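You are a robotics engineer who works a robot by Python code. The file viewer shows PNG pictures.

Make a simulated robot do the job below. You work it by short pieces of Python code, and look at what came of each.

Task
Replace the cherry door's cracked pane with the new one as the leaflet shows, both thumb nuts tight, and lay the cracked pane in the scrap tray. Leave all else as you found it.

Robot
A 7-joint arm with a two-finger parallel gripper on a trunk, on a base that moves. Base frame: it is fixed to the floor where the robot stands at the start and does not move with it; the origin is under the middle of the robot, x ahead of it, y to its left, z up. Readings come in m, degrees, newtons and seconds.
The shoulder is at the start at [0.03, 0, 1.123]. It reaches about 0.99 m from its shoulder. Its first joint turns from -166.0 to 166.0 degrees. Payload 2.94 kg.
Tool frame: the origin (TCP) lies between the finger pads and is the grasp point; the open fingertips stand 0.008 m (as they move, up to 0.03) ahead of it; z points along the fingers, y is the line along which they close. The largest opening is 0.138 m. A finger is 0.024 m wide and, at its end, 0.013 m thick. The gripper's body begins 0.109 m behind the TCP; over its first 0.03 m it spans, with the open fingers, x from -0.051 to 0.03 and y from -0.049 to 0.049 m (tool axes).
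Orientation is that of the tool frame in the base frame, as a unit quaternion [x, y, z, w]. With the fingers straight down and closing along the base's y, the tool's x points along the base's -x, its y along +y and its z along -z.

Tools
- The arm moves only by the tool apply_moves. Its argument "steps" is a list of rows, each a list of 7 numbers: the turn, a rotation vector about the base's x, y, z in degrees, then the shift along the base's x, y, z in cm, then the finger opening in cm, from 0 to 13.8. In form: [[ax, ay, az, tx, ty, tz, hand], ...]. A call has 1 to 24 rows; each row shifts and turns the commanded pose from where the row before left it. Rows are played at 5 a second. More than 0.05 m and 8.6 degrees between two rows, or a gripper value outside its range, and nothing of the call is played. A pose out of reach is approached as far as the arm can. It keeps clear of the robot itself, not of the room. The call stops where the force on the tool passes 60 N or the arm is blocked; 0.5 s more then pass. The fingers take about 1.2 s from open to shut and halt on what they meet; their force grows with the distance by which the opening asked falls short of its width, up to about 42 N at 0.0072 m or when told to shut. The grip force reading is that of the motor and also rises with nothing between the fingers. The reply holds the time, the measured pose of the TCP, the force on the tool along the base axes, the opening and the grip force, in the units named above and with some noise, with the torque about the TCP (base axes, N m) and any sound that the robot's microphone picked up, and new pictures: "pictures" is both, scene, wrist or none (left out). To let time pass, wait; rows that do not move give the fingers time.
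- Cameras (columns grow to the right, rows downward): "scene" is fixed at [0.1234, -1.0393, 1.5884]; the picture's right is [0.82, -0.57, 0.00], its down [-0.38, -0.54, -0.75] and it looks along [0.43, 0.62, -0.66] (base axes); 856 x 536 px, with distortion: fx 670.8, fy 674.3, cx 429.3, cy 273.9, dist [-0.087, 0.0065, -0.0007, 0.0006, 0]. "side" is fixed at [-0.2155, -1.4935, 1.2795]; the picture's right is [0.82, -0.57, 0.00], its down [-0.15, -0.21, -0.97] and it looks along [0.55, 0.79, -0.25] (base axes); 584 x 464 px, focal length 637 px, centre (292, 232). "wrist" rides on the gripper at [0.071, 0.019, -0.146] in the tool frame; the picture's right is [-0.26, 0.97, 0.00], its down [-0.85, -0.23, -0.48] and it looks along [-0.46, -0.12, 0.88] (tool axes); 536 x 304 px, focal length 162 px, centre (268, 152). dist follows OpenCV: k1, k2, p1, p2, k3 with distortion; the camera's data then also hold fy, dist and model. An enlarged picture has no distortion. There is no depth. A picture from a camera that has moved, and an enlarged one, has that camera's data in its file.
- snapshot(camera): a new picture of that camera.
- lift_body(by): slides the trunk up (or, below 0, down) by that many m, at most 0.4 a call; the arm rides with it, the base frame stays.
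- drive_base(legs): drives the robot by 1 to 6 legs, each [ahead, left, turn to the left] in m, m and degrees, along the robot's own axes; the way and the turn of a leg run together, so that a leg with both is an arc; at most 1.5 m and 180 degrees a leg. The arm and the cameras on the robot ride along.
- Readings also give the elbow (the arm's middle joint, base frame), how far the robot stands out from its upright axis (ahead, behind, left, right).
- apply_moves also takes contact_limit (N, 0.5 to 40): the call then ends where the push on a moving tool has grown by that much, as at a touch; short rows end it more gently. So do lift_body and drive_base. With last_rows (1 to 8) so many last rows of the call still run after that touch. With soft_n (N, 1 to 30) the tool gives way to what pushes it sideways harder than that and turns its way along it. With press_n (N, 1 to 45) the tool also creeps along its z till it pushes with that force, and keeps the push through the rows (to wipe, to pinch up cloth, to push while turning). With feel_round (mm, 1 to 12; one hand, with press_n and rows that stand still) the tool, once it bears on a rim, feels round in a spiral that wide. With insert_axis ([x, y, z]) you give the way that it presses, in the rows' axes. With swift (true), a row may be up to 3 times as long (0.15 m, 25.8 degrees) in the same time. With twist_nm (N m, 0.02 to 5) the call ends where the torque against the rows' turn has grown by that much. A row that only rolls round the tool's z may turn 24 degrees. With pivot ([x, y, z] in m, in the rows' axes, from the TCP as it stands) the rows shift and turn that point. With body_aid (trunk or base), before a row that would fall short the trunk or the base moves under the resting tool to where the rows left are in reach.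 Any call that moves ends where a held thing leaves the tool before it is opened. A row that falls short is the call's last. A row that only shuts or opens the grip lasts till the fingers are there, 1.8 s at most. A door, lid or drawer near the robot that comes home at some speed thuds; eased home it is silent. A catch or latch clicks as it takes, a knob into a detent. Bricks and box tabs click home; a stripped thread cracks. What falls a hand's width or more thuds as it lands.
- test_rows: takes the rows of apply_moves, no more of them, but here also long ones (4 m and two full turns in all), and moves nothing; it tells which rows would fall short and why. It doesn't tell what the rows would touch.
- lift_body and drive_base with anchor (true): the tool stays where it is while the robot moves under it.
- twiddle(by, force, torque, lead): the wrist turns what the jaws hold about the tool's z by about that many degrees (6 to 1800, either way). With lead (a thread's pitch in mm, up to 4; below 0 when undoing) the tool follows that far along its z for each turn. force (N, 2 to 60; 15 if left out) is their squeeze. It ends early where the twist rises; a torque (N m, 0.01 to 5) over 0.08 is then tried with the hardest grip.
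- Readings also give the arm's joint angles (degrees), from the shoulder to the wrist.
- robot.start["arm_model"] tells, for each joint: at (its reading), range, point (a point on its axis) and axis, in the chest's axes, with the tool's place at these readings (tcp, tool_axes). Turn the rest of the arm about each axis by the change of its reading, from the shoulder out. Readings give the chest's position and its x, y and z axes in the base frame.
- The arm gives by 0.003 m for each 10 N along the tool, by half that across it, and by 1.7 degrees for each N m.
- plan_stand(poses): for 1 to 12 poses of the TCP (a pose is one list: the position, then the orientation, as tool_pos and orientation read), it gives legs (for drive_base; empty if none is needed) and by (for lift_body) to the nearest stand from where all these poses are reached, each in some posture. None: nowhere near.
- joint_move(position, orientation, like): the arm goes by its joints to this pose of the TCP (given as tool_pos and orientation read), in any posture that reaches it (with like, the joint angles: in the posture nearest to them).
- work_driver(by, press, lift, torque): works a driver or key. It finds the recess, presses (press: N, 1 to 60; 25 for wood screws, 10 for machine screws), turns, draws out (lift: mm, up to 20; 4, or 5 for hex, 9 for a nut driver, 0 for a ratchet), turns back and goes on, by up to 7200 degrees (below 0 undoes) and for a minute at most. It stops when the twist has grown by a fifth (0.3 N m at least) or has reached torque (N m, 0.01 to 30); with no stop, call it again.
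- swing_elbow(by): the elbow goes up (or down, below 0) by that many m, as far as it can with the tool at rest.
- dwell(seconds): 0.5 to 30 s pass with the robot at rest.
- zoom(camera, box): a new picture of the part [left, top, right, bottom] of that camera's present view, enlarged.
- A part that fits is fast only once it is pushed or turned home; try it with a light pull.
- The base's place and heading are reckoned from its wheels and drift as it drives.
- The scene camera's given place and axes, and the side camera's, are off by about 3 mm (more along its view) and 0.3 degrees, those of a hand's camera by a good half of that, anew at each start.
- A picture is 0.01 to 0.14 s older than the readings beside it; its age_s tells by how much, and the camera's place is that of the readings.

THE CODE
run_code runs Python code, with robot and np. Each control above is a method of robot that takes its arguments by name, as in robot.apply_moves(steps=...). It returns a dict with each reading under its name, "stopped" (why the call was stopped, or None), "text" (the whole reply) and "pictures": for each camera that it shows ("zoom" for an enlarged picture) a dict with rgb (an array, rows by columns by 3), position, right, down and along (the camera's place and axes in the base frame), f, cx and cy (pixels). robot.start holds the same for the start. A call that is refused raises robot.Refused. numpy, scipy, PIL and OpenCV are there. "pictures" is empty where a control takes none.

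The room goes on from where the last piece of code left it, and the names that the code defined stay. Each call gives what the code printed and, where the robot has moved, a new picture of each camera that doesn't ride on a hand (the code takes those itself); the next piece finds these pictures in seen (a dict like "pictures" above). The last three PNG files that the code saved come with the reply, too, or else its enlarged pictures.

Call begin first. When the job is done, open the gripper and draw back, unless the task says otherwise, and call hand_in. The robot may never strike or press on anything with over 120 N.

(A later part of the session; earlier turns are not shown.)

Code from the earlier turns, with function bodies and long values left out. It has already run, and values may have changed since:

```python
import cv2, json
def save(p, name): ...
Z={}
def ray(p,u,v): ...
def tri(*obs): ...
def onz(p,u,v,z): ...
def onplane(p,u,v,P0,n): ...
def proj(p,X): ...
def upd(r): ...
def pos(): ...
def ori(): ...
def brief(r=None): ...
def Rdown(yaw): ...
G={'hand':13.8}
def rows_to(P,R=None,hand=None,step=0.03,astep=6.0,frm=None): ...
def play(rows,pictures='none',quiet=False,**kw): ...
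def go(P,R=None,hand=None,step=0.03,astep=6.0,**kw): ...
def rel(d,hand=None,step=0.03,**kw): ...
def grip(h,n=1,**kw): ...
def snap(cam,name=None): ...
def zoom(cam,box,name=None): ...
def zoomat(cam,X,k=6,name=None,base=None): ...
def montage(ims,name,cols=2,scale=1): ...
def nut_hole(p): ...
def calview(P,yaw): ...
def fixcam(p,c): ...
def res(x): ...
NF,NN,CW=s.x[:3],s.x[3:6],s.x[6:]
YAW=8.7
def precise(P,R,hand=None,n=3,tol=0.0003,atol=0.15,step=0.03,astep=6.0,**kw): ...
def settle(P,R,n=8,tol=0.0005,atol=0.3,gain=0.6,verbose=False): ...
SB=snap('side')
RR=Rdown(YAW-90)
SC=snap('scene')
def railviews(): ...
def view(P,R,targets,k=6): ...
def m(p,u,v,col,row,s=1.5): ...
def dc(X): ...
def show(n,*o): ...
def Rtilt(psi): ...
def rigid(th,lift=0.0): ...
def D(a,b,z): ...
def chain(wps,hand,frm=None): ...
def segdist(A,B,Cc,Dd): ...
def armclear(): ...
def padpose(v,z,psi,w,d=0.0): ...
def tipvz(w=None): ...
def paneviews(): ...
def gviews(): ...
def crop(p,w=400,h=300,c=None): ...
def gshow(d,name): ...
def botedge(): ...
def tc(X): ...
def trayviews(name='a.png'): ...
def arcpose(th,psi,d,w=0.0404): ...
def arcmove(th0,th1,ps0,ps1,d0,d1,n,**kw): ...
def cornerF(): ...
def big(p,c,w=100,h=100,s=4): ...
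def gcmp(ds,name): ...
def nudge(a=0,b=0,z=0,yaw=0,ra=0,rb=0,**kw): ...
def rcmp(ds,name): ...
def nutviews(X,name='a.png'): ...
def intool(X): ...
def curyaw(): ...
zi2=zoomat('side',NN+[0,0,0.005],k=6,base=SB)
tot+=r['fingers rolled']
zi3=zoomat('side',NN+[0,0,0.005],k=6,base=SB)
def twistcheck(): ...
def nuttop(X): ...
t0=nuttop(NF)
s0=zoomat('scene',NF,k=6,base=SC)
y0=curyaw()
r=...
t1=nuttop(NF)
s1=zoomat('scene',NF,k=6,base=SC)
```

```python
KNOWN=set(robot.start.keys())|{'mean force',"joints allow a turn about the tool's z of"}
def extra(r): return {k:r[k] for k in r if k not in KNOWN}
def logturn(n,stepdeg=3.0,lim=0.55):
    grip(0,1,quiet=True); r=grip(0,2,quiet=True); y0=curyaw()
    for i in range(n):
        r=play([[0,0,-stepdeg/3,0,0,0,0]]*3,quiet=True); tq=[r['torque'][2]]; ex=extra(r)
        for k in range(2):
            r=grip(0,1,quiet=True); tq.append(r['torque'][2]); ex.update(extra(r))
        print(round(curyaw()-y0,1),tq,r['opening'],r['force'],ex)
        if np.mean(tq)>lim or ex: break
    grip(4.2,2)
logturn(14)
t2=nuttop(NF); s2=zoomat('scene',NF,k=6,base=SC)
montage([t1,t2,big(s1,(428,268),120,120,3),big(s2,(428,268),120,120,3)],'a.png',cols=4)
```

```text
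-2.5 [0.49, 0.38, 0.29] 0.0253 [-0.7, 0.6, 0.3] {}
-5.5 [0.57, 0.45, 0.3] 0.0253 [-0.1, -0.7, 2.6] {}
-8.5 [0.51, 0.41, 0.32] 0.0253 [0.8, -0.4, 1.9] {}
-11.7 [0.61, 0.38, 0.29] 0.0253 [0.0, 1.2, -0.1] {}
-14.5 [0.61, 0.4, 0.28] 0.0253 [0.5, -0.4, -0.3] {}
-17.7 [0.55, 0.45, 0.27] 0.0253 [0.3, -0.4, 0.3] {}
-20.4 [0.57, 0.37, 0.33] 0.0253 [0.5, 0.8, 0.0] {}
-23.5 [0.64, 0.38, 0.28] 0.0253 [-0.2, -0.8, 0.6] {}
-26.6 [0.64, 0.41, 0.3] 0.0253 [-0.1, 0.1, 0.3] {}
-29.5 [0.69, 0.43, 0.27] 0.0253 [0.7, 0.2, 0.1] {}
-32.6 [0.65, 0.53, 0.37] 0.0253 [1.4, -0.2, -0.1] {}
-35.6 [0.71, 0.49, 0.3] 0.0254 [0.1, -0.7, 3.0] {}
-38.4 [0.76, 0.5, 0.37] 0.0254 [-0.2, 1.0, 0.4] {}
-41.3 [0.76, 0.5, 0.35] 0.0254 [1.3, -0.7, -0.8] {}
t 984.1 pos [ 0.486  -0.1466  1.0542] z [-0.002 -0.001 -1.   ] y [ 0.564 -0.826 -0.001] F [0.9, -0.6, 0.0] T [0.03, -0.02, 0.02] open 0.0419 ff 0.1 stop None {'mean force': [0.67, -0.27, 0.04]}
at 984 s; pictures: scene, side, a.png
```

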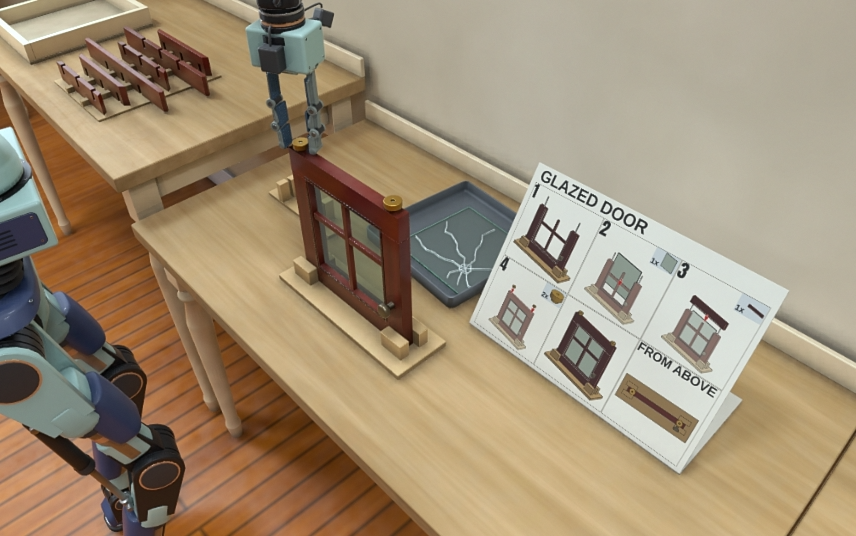

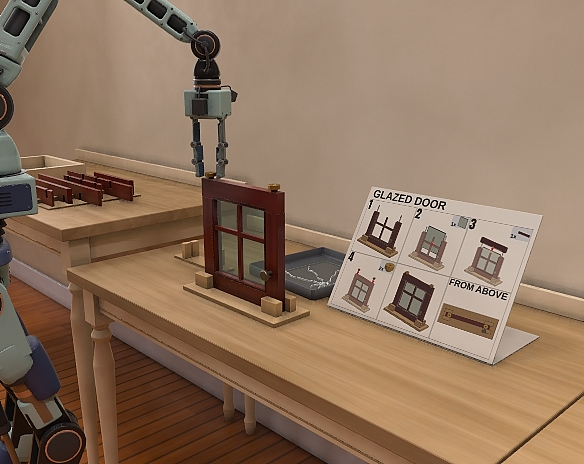

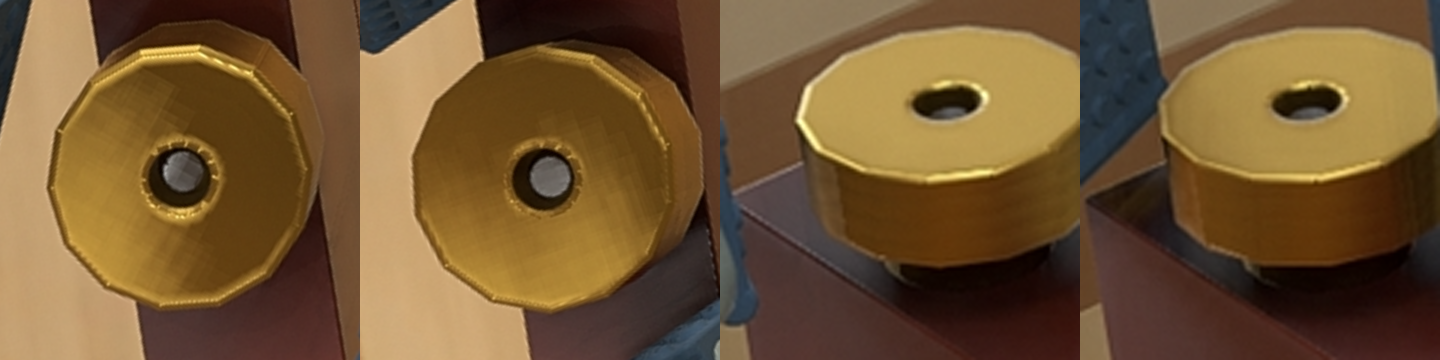

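```python
rel([0,0,0.03],step=0.008,contact_limit=4); rel([0,0,0.02])
Rn=Rdown(-60)
go([0.5215,-0.3698,1.10],Rn,step=0.025)
go([0.5215,-0.3698,1.075],Rn,step=0.01); settle([0.5215,-0.3698,1.075],Rn,n=4,tol=0.0008,atol=0.4)
go([0.5215,-0.3698,1.056],None,step=0.008,contact_limit=4); settle([0.5215,-0.3698,1.0548],Rn,n=6,tol=0.0007,atol=0.4)
grip(0,1,quiet=True); r=grip(0,2,quiet=True); y0=curyaw(); last=[]
for i in range(14):
    r=play([[0,0,-1.0,0,0,0,0]]*3,quiet=True); last.append(r['torque'][2]); ex=extra(r)
    r=grip(0,1,quiet=True); ex.update(extra(r))
    print(round(curyaw()-y0,1),last[-1],r['torque'][2],r['opening'],r['force'],ex)
    if (len(last)>1 and np.mean(last[-2:])>0.68) or ex: break
grip(0,3); grip(4.2,2)
```

```text
t 985.7 pos [ 0.4892 -0.1482  1.0839] z [ 0.001 -0.002 -1.   ] y [ 0.564 -0.826  0.002] F [-0.2, -0.5, -0.1] T [0.01, 0.02, 0.01] open 0.0419 ff 0.2 stop None {}
t 986.4 pos [ 0.4891 -0.148   1.1047] z [ 0.001 -0.002 -1.   ] y [ 0.564 -0.826  0.002] F [-0.8, 0.3, 0.8] T [0.01, -0.02, 0.03] open 0.0423 ff 0.2 stop None {}
t 989.9 pos [ 0.522  -0.3693  1.1001] z [ 0.001  0.002 -1.   ] y [0.867 0.498 0.002] F [-0.5, -0.7, 0.4] T [0.0, -0.04, -0.02] open 0.042 ff 0.0 stop None {}
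t 991.0 pos [ 0.5212 -0.371   1.0747] z [ 0.  0. -1.] y [0.863 0.505 0.   ] F [0.4, 0.2, -0.2] T [0.02, 0.01, 0.0] open 0.042 ff 0.1 stop None {}
t 993.2 pos [ 0.5225 -0.3705  1.0737] z [-0.002  0.001 -1.   ] y [ 0.868  0.496 -0.001] F [0.2, 0.7, 0.3] T [-0.01, 0.03, -0.04] open 0.042 ff 0.0 stop None {}
t 994.4 pos [ 0.5209 -0.3699  1.0567] z [-0.002  0.001 -1.   ] y [ 0.868  0.496 -0.001] F [-0.1, -0.6, -0.3] T [-0.01, -0.01, 0.04] open 0.042 ff 0.5 stop None {}
t 997.4 pos [ 0.5208 -0.3706  1.0536] z [-0.002  0.001 -1.   ] y [ 0.868  0.496 -0.001] F [0.4, -0.4, -0.3] T [0.0, -0.04, 0.0] open 0.0425 ff 0.7 stop None {}
-2.5 0.36 0.28 0.0267 [2.5, -1.0, 0.3] {}
-5.7 0.19 0.13 0.0267 [-0.9, 0.3, 0.2] {}
-8.6 0.29 0.24 0.0267 [-1.3, 0.7, -2.9] {}
-11.5 0.26 0.21 0.0267 [-0.5, -0.4, -3.6] {}
-14.8 0.14 0.15 0.0267 [-1.1, -2.2, 0.4] {}
-17.7 0.09 0.09 0.0262 [0.8, -0.6, -1.9] {}
-21.0 0.06 0.03 0.0261 [-0.8, 1.3, -2.2] {}
-23.8 -0.05 -0.02 0.0258 [-1.1, 0.5, -3.0] {}
-26.9 -0.02 -0.05 0.0251 [-0.5, -2.3, -3.6] {}
-29.6 0.26 0.16 0.0248 [0.5, -1.6, -2.1] {}
-32.3 0.43 0.29 0.0252 [-1.0, 0.5, 0.2] {}
-35.5 0.49 0.3 0.0252 [-0.9, 1.3, -3.2] {}
-38.5 0.46 0.33 0.0252 [-2.5, 1.7, -3.0] {}
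-41.3 0.5 0.36 0.0252 [-2.4, 1.1, -2.8] {}
t 1016.3 pos [ 0.5207 -0.3701  1.0537] z [-0.004  0.005 -1.   ] y [ 0.978 -0.208 -0.005] F [-1.4, 1.3, -2.1] T [0.0, -0.01, 0.17] open 0.0252 ff 41.8 stop None {'mean force': [-2.52, 1.87, -3.57]}
t 1018.6 pos [ 0.5219 -0.3707  1.0517] z [-0.004  0.005 -1.   ] y [ 0.978 -0.208 -0.005] F [-0.8, -0.2, -0.1] T [-0.04, 0.02, 0.03] open 0.0419 ff 0.4 stop None {'mean force': [-0.04, 0.38, -0.42]}
at 1019 s; pictures: scene, side
```

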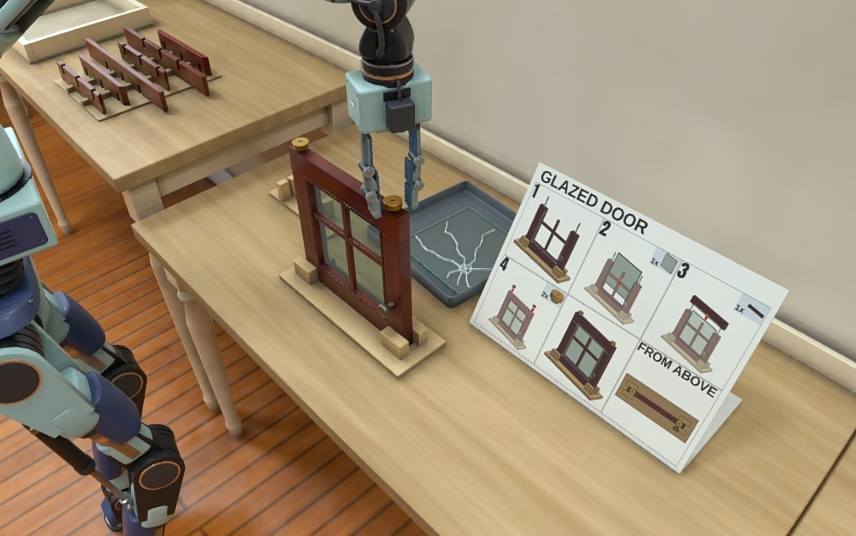

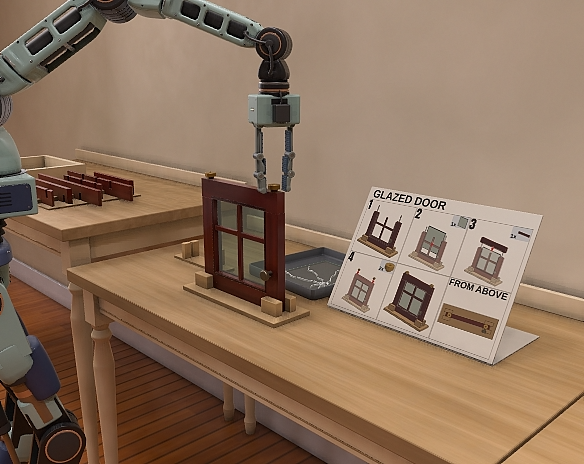

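```python
settle([0.5212,-0.3700,1.0555],Rdown(curyaw()),n=6,tol=0.0007,atol=0.4)
t0=nuttop(NN)
grip(0,1,quiet=True); r=grip(0,2); y0=curyaw(); last=[]
for i in range(11):
    r=play([[0,0,-1.0,0,0,0,0]]*3,quiet=True); last.append(r['torque'][2]); ex=extra(r)
    r=grip(0,1,quiet=True); ex.update(extra(r))
    print(round(curyaw()-y0,1),last[-1],r['torque'][2],r['opening'],r['force'],ex)
    if (len(last)>1 and np.mean(last[-2:])>0.68) or ex: break
grip(0,3); grip(4.2,2)
t1=nuttop(NN); montage([t0,t1],'a.png')
```

```text
t 1021.0 pos [ 0.5211 -0.3694  1.0553] z [ 0.004 -0.002 -1.   ] y [ 0.978 -0.207  0.004] F [-0.5, 0.5, -0.2] T [-0.02, -0.02, 0.0] open 0.0414 ff 0.1 stop None {}
t 1022.3 pos [ 0.5208 -0.3689  1.055 ] z [ 0.005 -0.003 -1.   ] y [ 0.979 -0.205  0.006] F [3.6, -0.4, -0.5] T [-0.02, -0.06, 0.03] open 0.0253 ff 41.9 stop None {'mean force': [2.8, -0.95, 0.01]}
-2.4 0.49 0.38 0.0253 [0.5, 0.5, 0.3] {}
-5.5 0.55 0.38 0.0253 [-0.3, 0.0, 0.7] {}
-8.5 0.56 0.37 0.0253 [1.1, 2.5, -0.5] {}
-11.6 0.58 0.45 0.0253 [1.5, 1.5, -0.3] {}
-14.4 0.62 0.39 0.0253 [0.7, 2.9, -1.5] {}
-17.7 0.61 0.39 0.0253 [2.0, 2.3, -0.1] {}
-20.4 0.61 0.45 0.0253 [1.6, 2.6, -0.1] {}
-23.5 0.54 0.4 0.0253 [1.1, 2.5, 0.5] {}
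-26.8 0.57 0.38 0.0256 [0.5, 2.4, 0.8] {}
-29.7 0.68 0.48 0.0256 [0.6, 1.1, 0.1] {}
-32.3 0.59 0.49 0.0256 [1.4, 3.3, -0.1] {}
t 1035.3 pos [ 0.5209 -0.3691  1.0549] z [ 0.002 -0.004 -1.   ] y [ 0.712 -0.702  0.004] F [0.9, 3.1, 0.2] T [-0.12, -0.08, 0.25] open 0.0256 ff 41.2 stop None {'mean force': [1.15, 2.71, 0.33]}
t 1036.1 pos [ 0.5209 -0.3712  1.0546] z [ 0.002 -0.004 -1.   ] y [ 0.706 -0.708  0.004] F [0.4, 0.2, 0.2] T [-0.02, -0.03, 0.01] open 0.0425 ff 0.1 stop None {'mean force': [0.43, 0.73, -0.17]}
at 1036 s; pictures: scene, side, a.png
```

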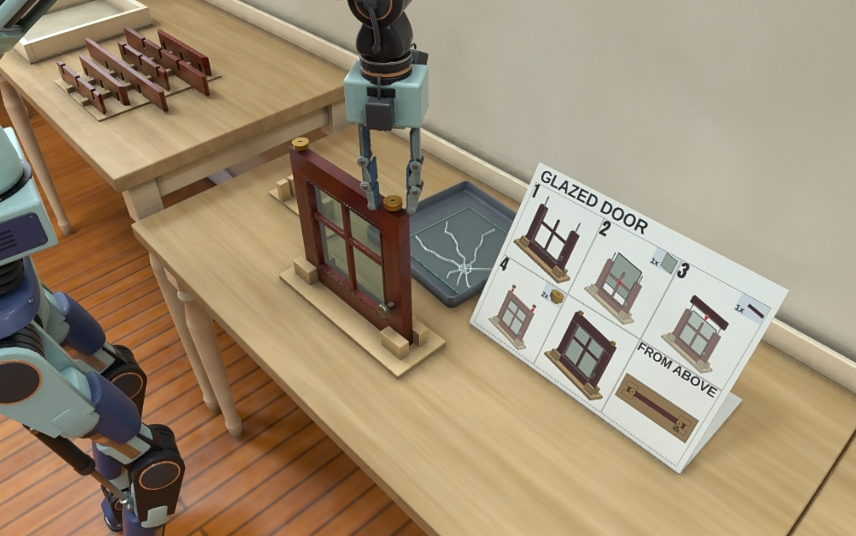

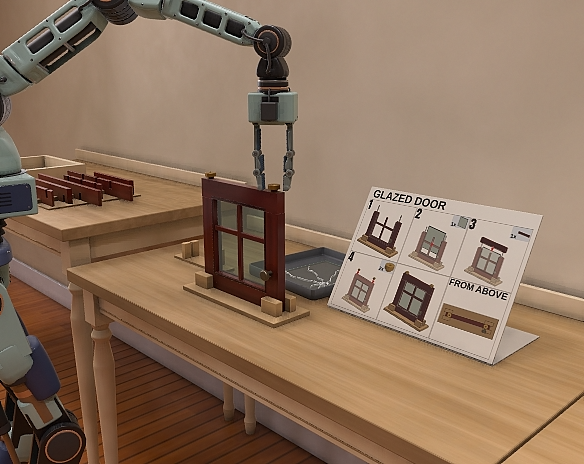

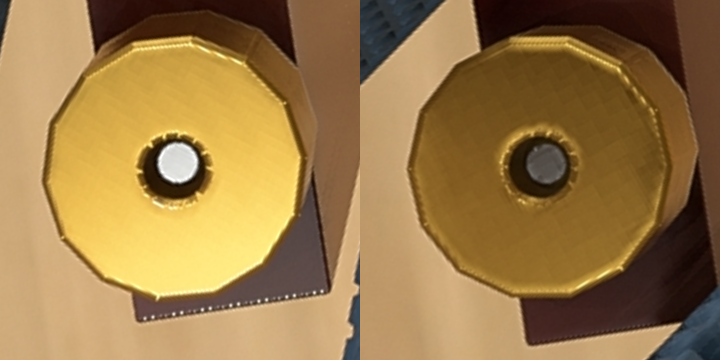

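```python
rel([0,0,0.03],step=0.008,contact_limit=4); rel([0,0,0.05])
go([0.62,-0.22,1.14],Rdown(YAW),hand=13.8); grip(13.8,2)
wtop=zoom('wrist',[130,0,450,190])
go([0.30,-0.36,1.20],Rdown(0)); go([0.18,-0.42,1.20],Rdown(0)); r=upd(robot.dwell(seconds=2)); brief(); print(extra(r))
f1=zoom('side',[170,160,300,230]); f2=zoom('side',[160,160,360,340]); f3=zoom('scene',[240,90,500,390])
montage([Z['si_top'],f1,Z['si_d'],f2],'a.png')
montage([Z['sc_d'],f3],'b.png')
montage([wtop],'w.png',cols=1,scale=1.6)
```

```text
t 1037.7 pos [ 0.5217 -0.3701  1.0863] z [ 0.002 -0.006 -1.   ] y [ 0.706 -0.708  0.006] F [-1.4, 0.3, 0.6] T [-0.02, 0.0, -0.02] open 0.0425 ff 0.1 stop None {}
t 1038.6 pos [ 0.5213 -0.3706  1.1363] z [ 0.002 -0.006 -1.   ] y [ 0.706 -0.708  0.006] F [0.0, -1.0, -0.3] T [-0.01, -0.02, -0.04] open 0.0425 ff 0.1 stop None {}
t 1043.8 pos [ 0.6204 -0.2195  1.1407] z [ 0.002 -0.006 -1.   ] y [-0.15   0.989 -0.006] F [-0.1, 0.4, -1.0] T [0.0, -0.02, 0.07] open 0.138 ff 0.0 stop None {}
t 1044.3 pos [ 0.6202 -0.2197  1.1407] z [ 0.004 -0.006 -1.   ] y [-0.146  0.989 -0.006] F [0.2, 0.1, -0.6] T [0.0, 0.02, 0.01] open 0.138 ff 0.0 stop None {'mean force': [-0.16, -0.31, -0.1]}
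t 1047.2 pos [ 0.2964 -0.3583  1.2001] z [ 0.006  0.002 -1.   ] y [-0.006  1.     0.002] F [-0.6, 0.2, -0.4] T [0.01, -0.02, 0.01] open 0.1375 ff 0.0 stop None {}
t 1048.7 pos [ 0.1806 -0.4212  1.2012] z [-0.01  0.   -1.  ] y [0. 1. 0.] F [0.8, -0.3, 0.3] T [0.0, 0.01, -0.01] open 0.1379 ff 0.1 stop None {}
t 1050.7 pos [ 0.1809 -0.421   1.2011] z [-0.012 -0.002 -1.   ] y [-0.     1.    -0.002] F [-1.1, 0.8, 0.1] T [0.01, 0.0, 0.0] open 0.1379 ff 0.1 stop None {'mean force': [0.03, 0.06, -0.14]}
{}
at 1051 s; pictures: scene, side, a.png, b.png, w.png
```

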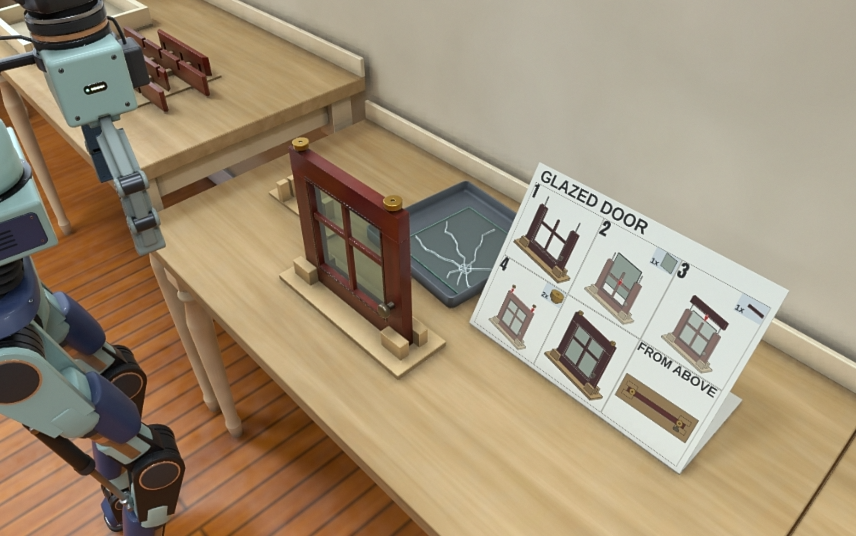

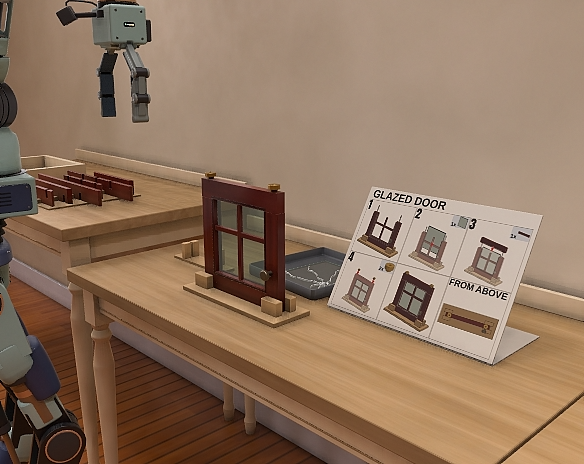

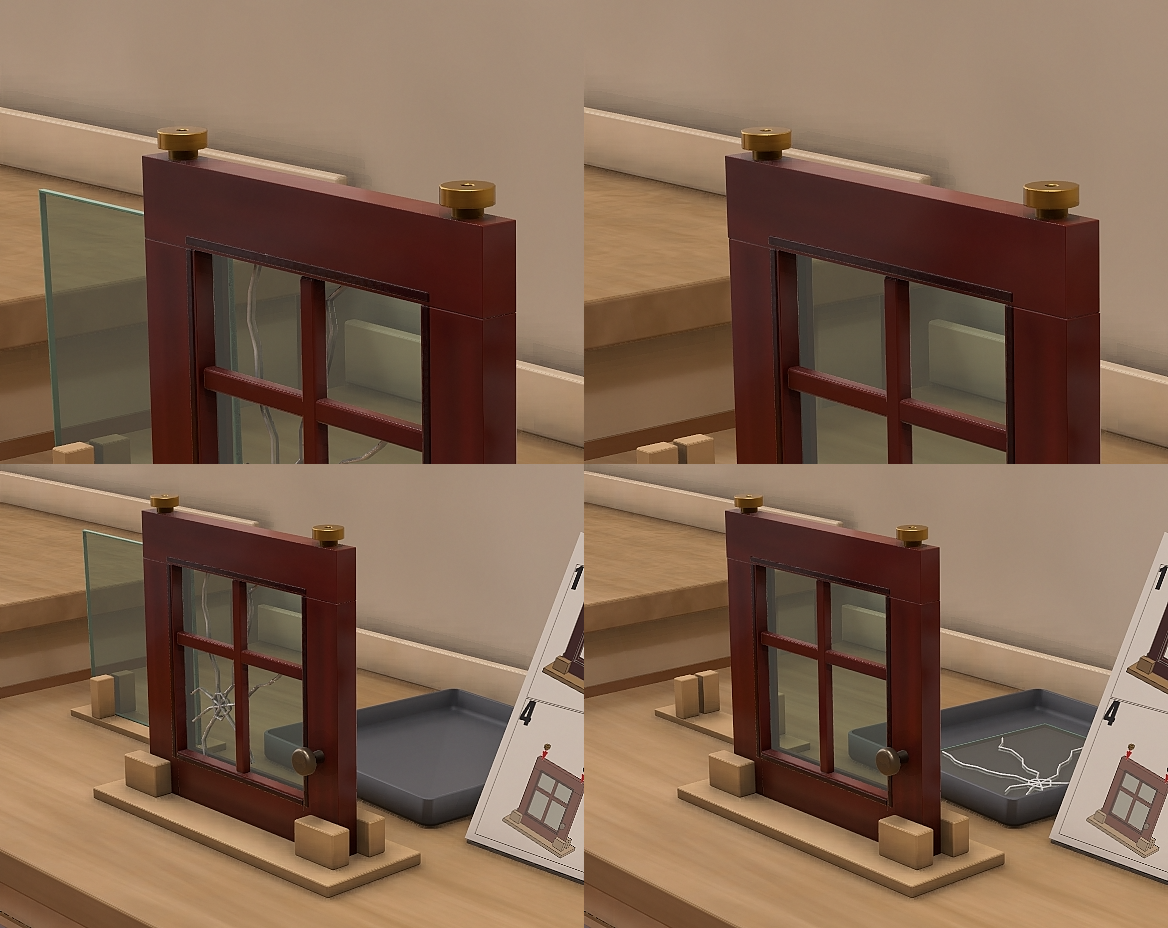

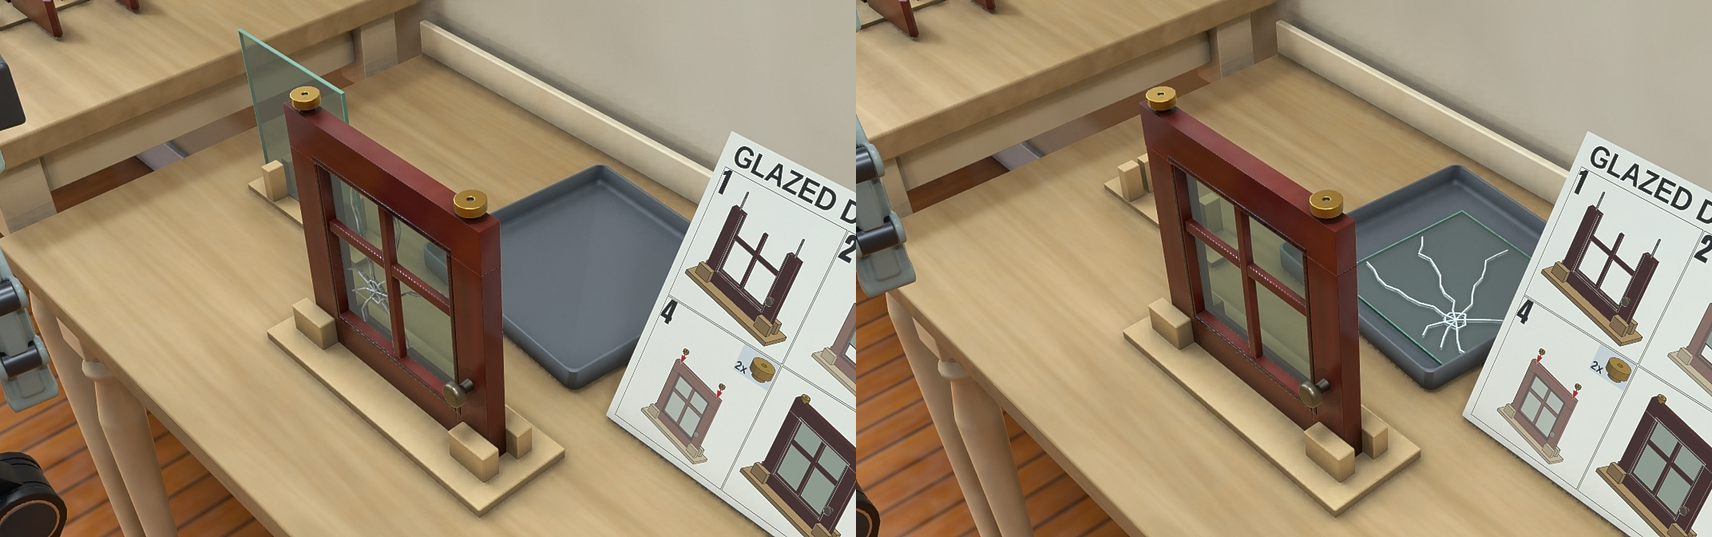

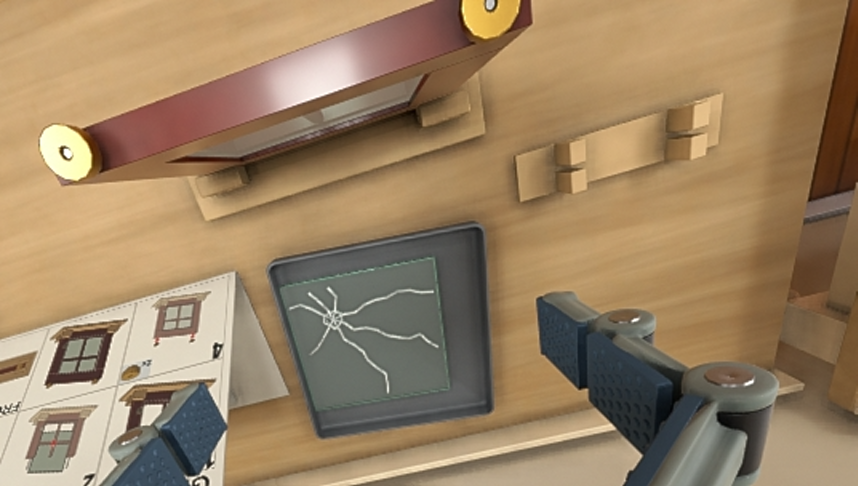

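Request:
hand_in()

```text
Handed in.
```

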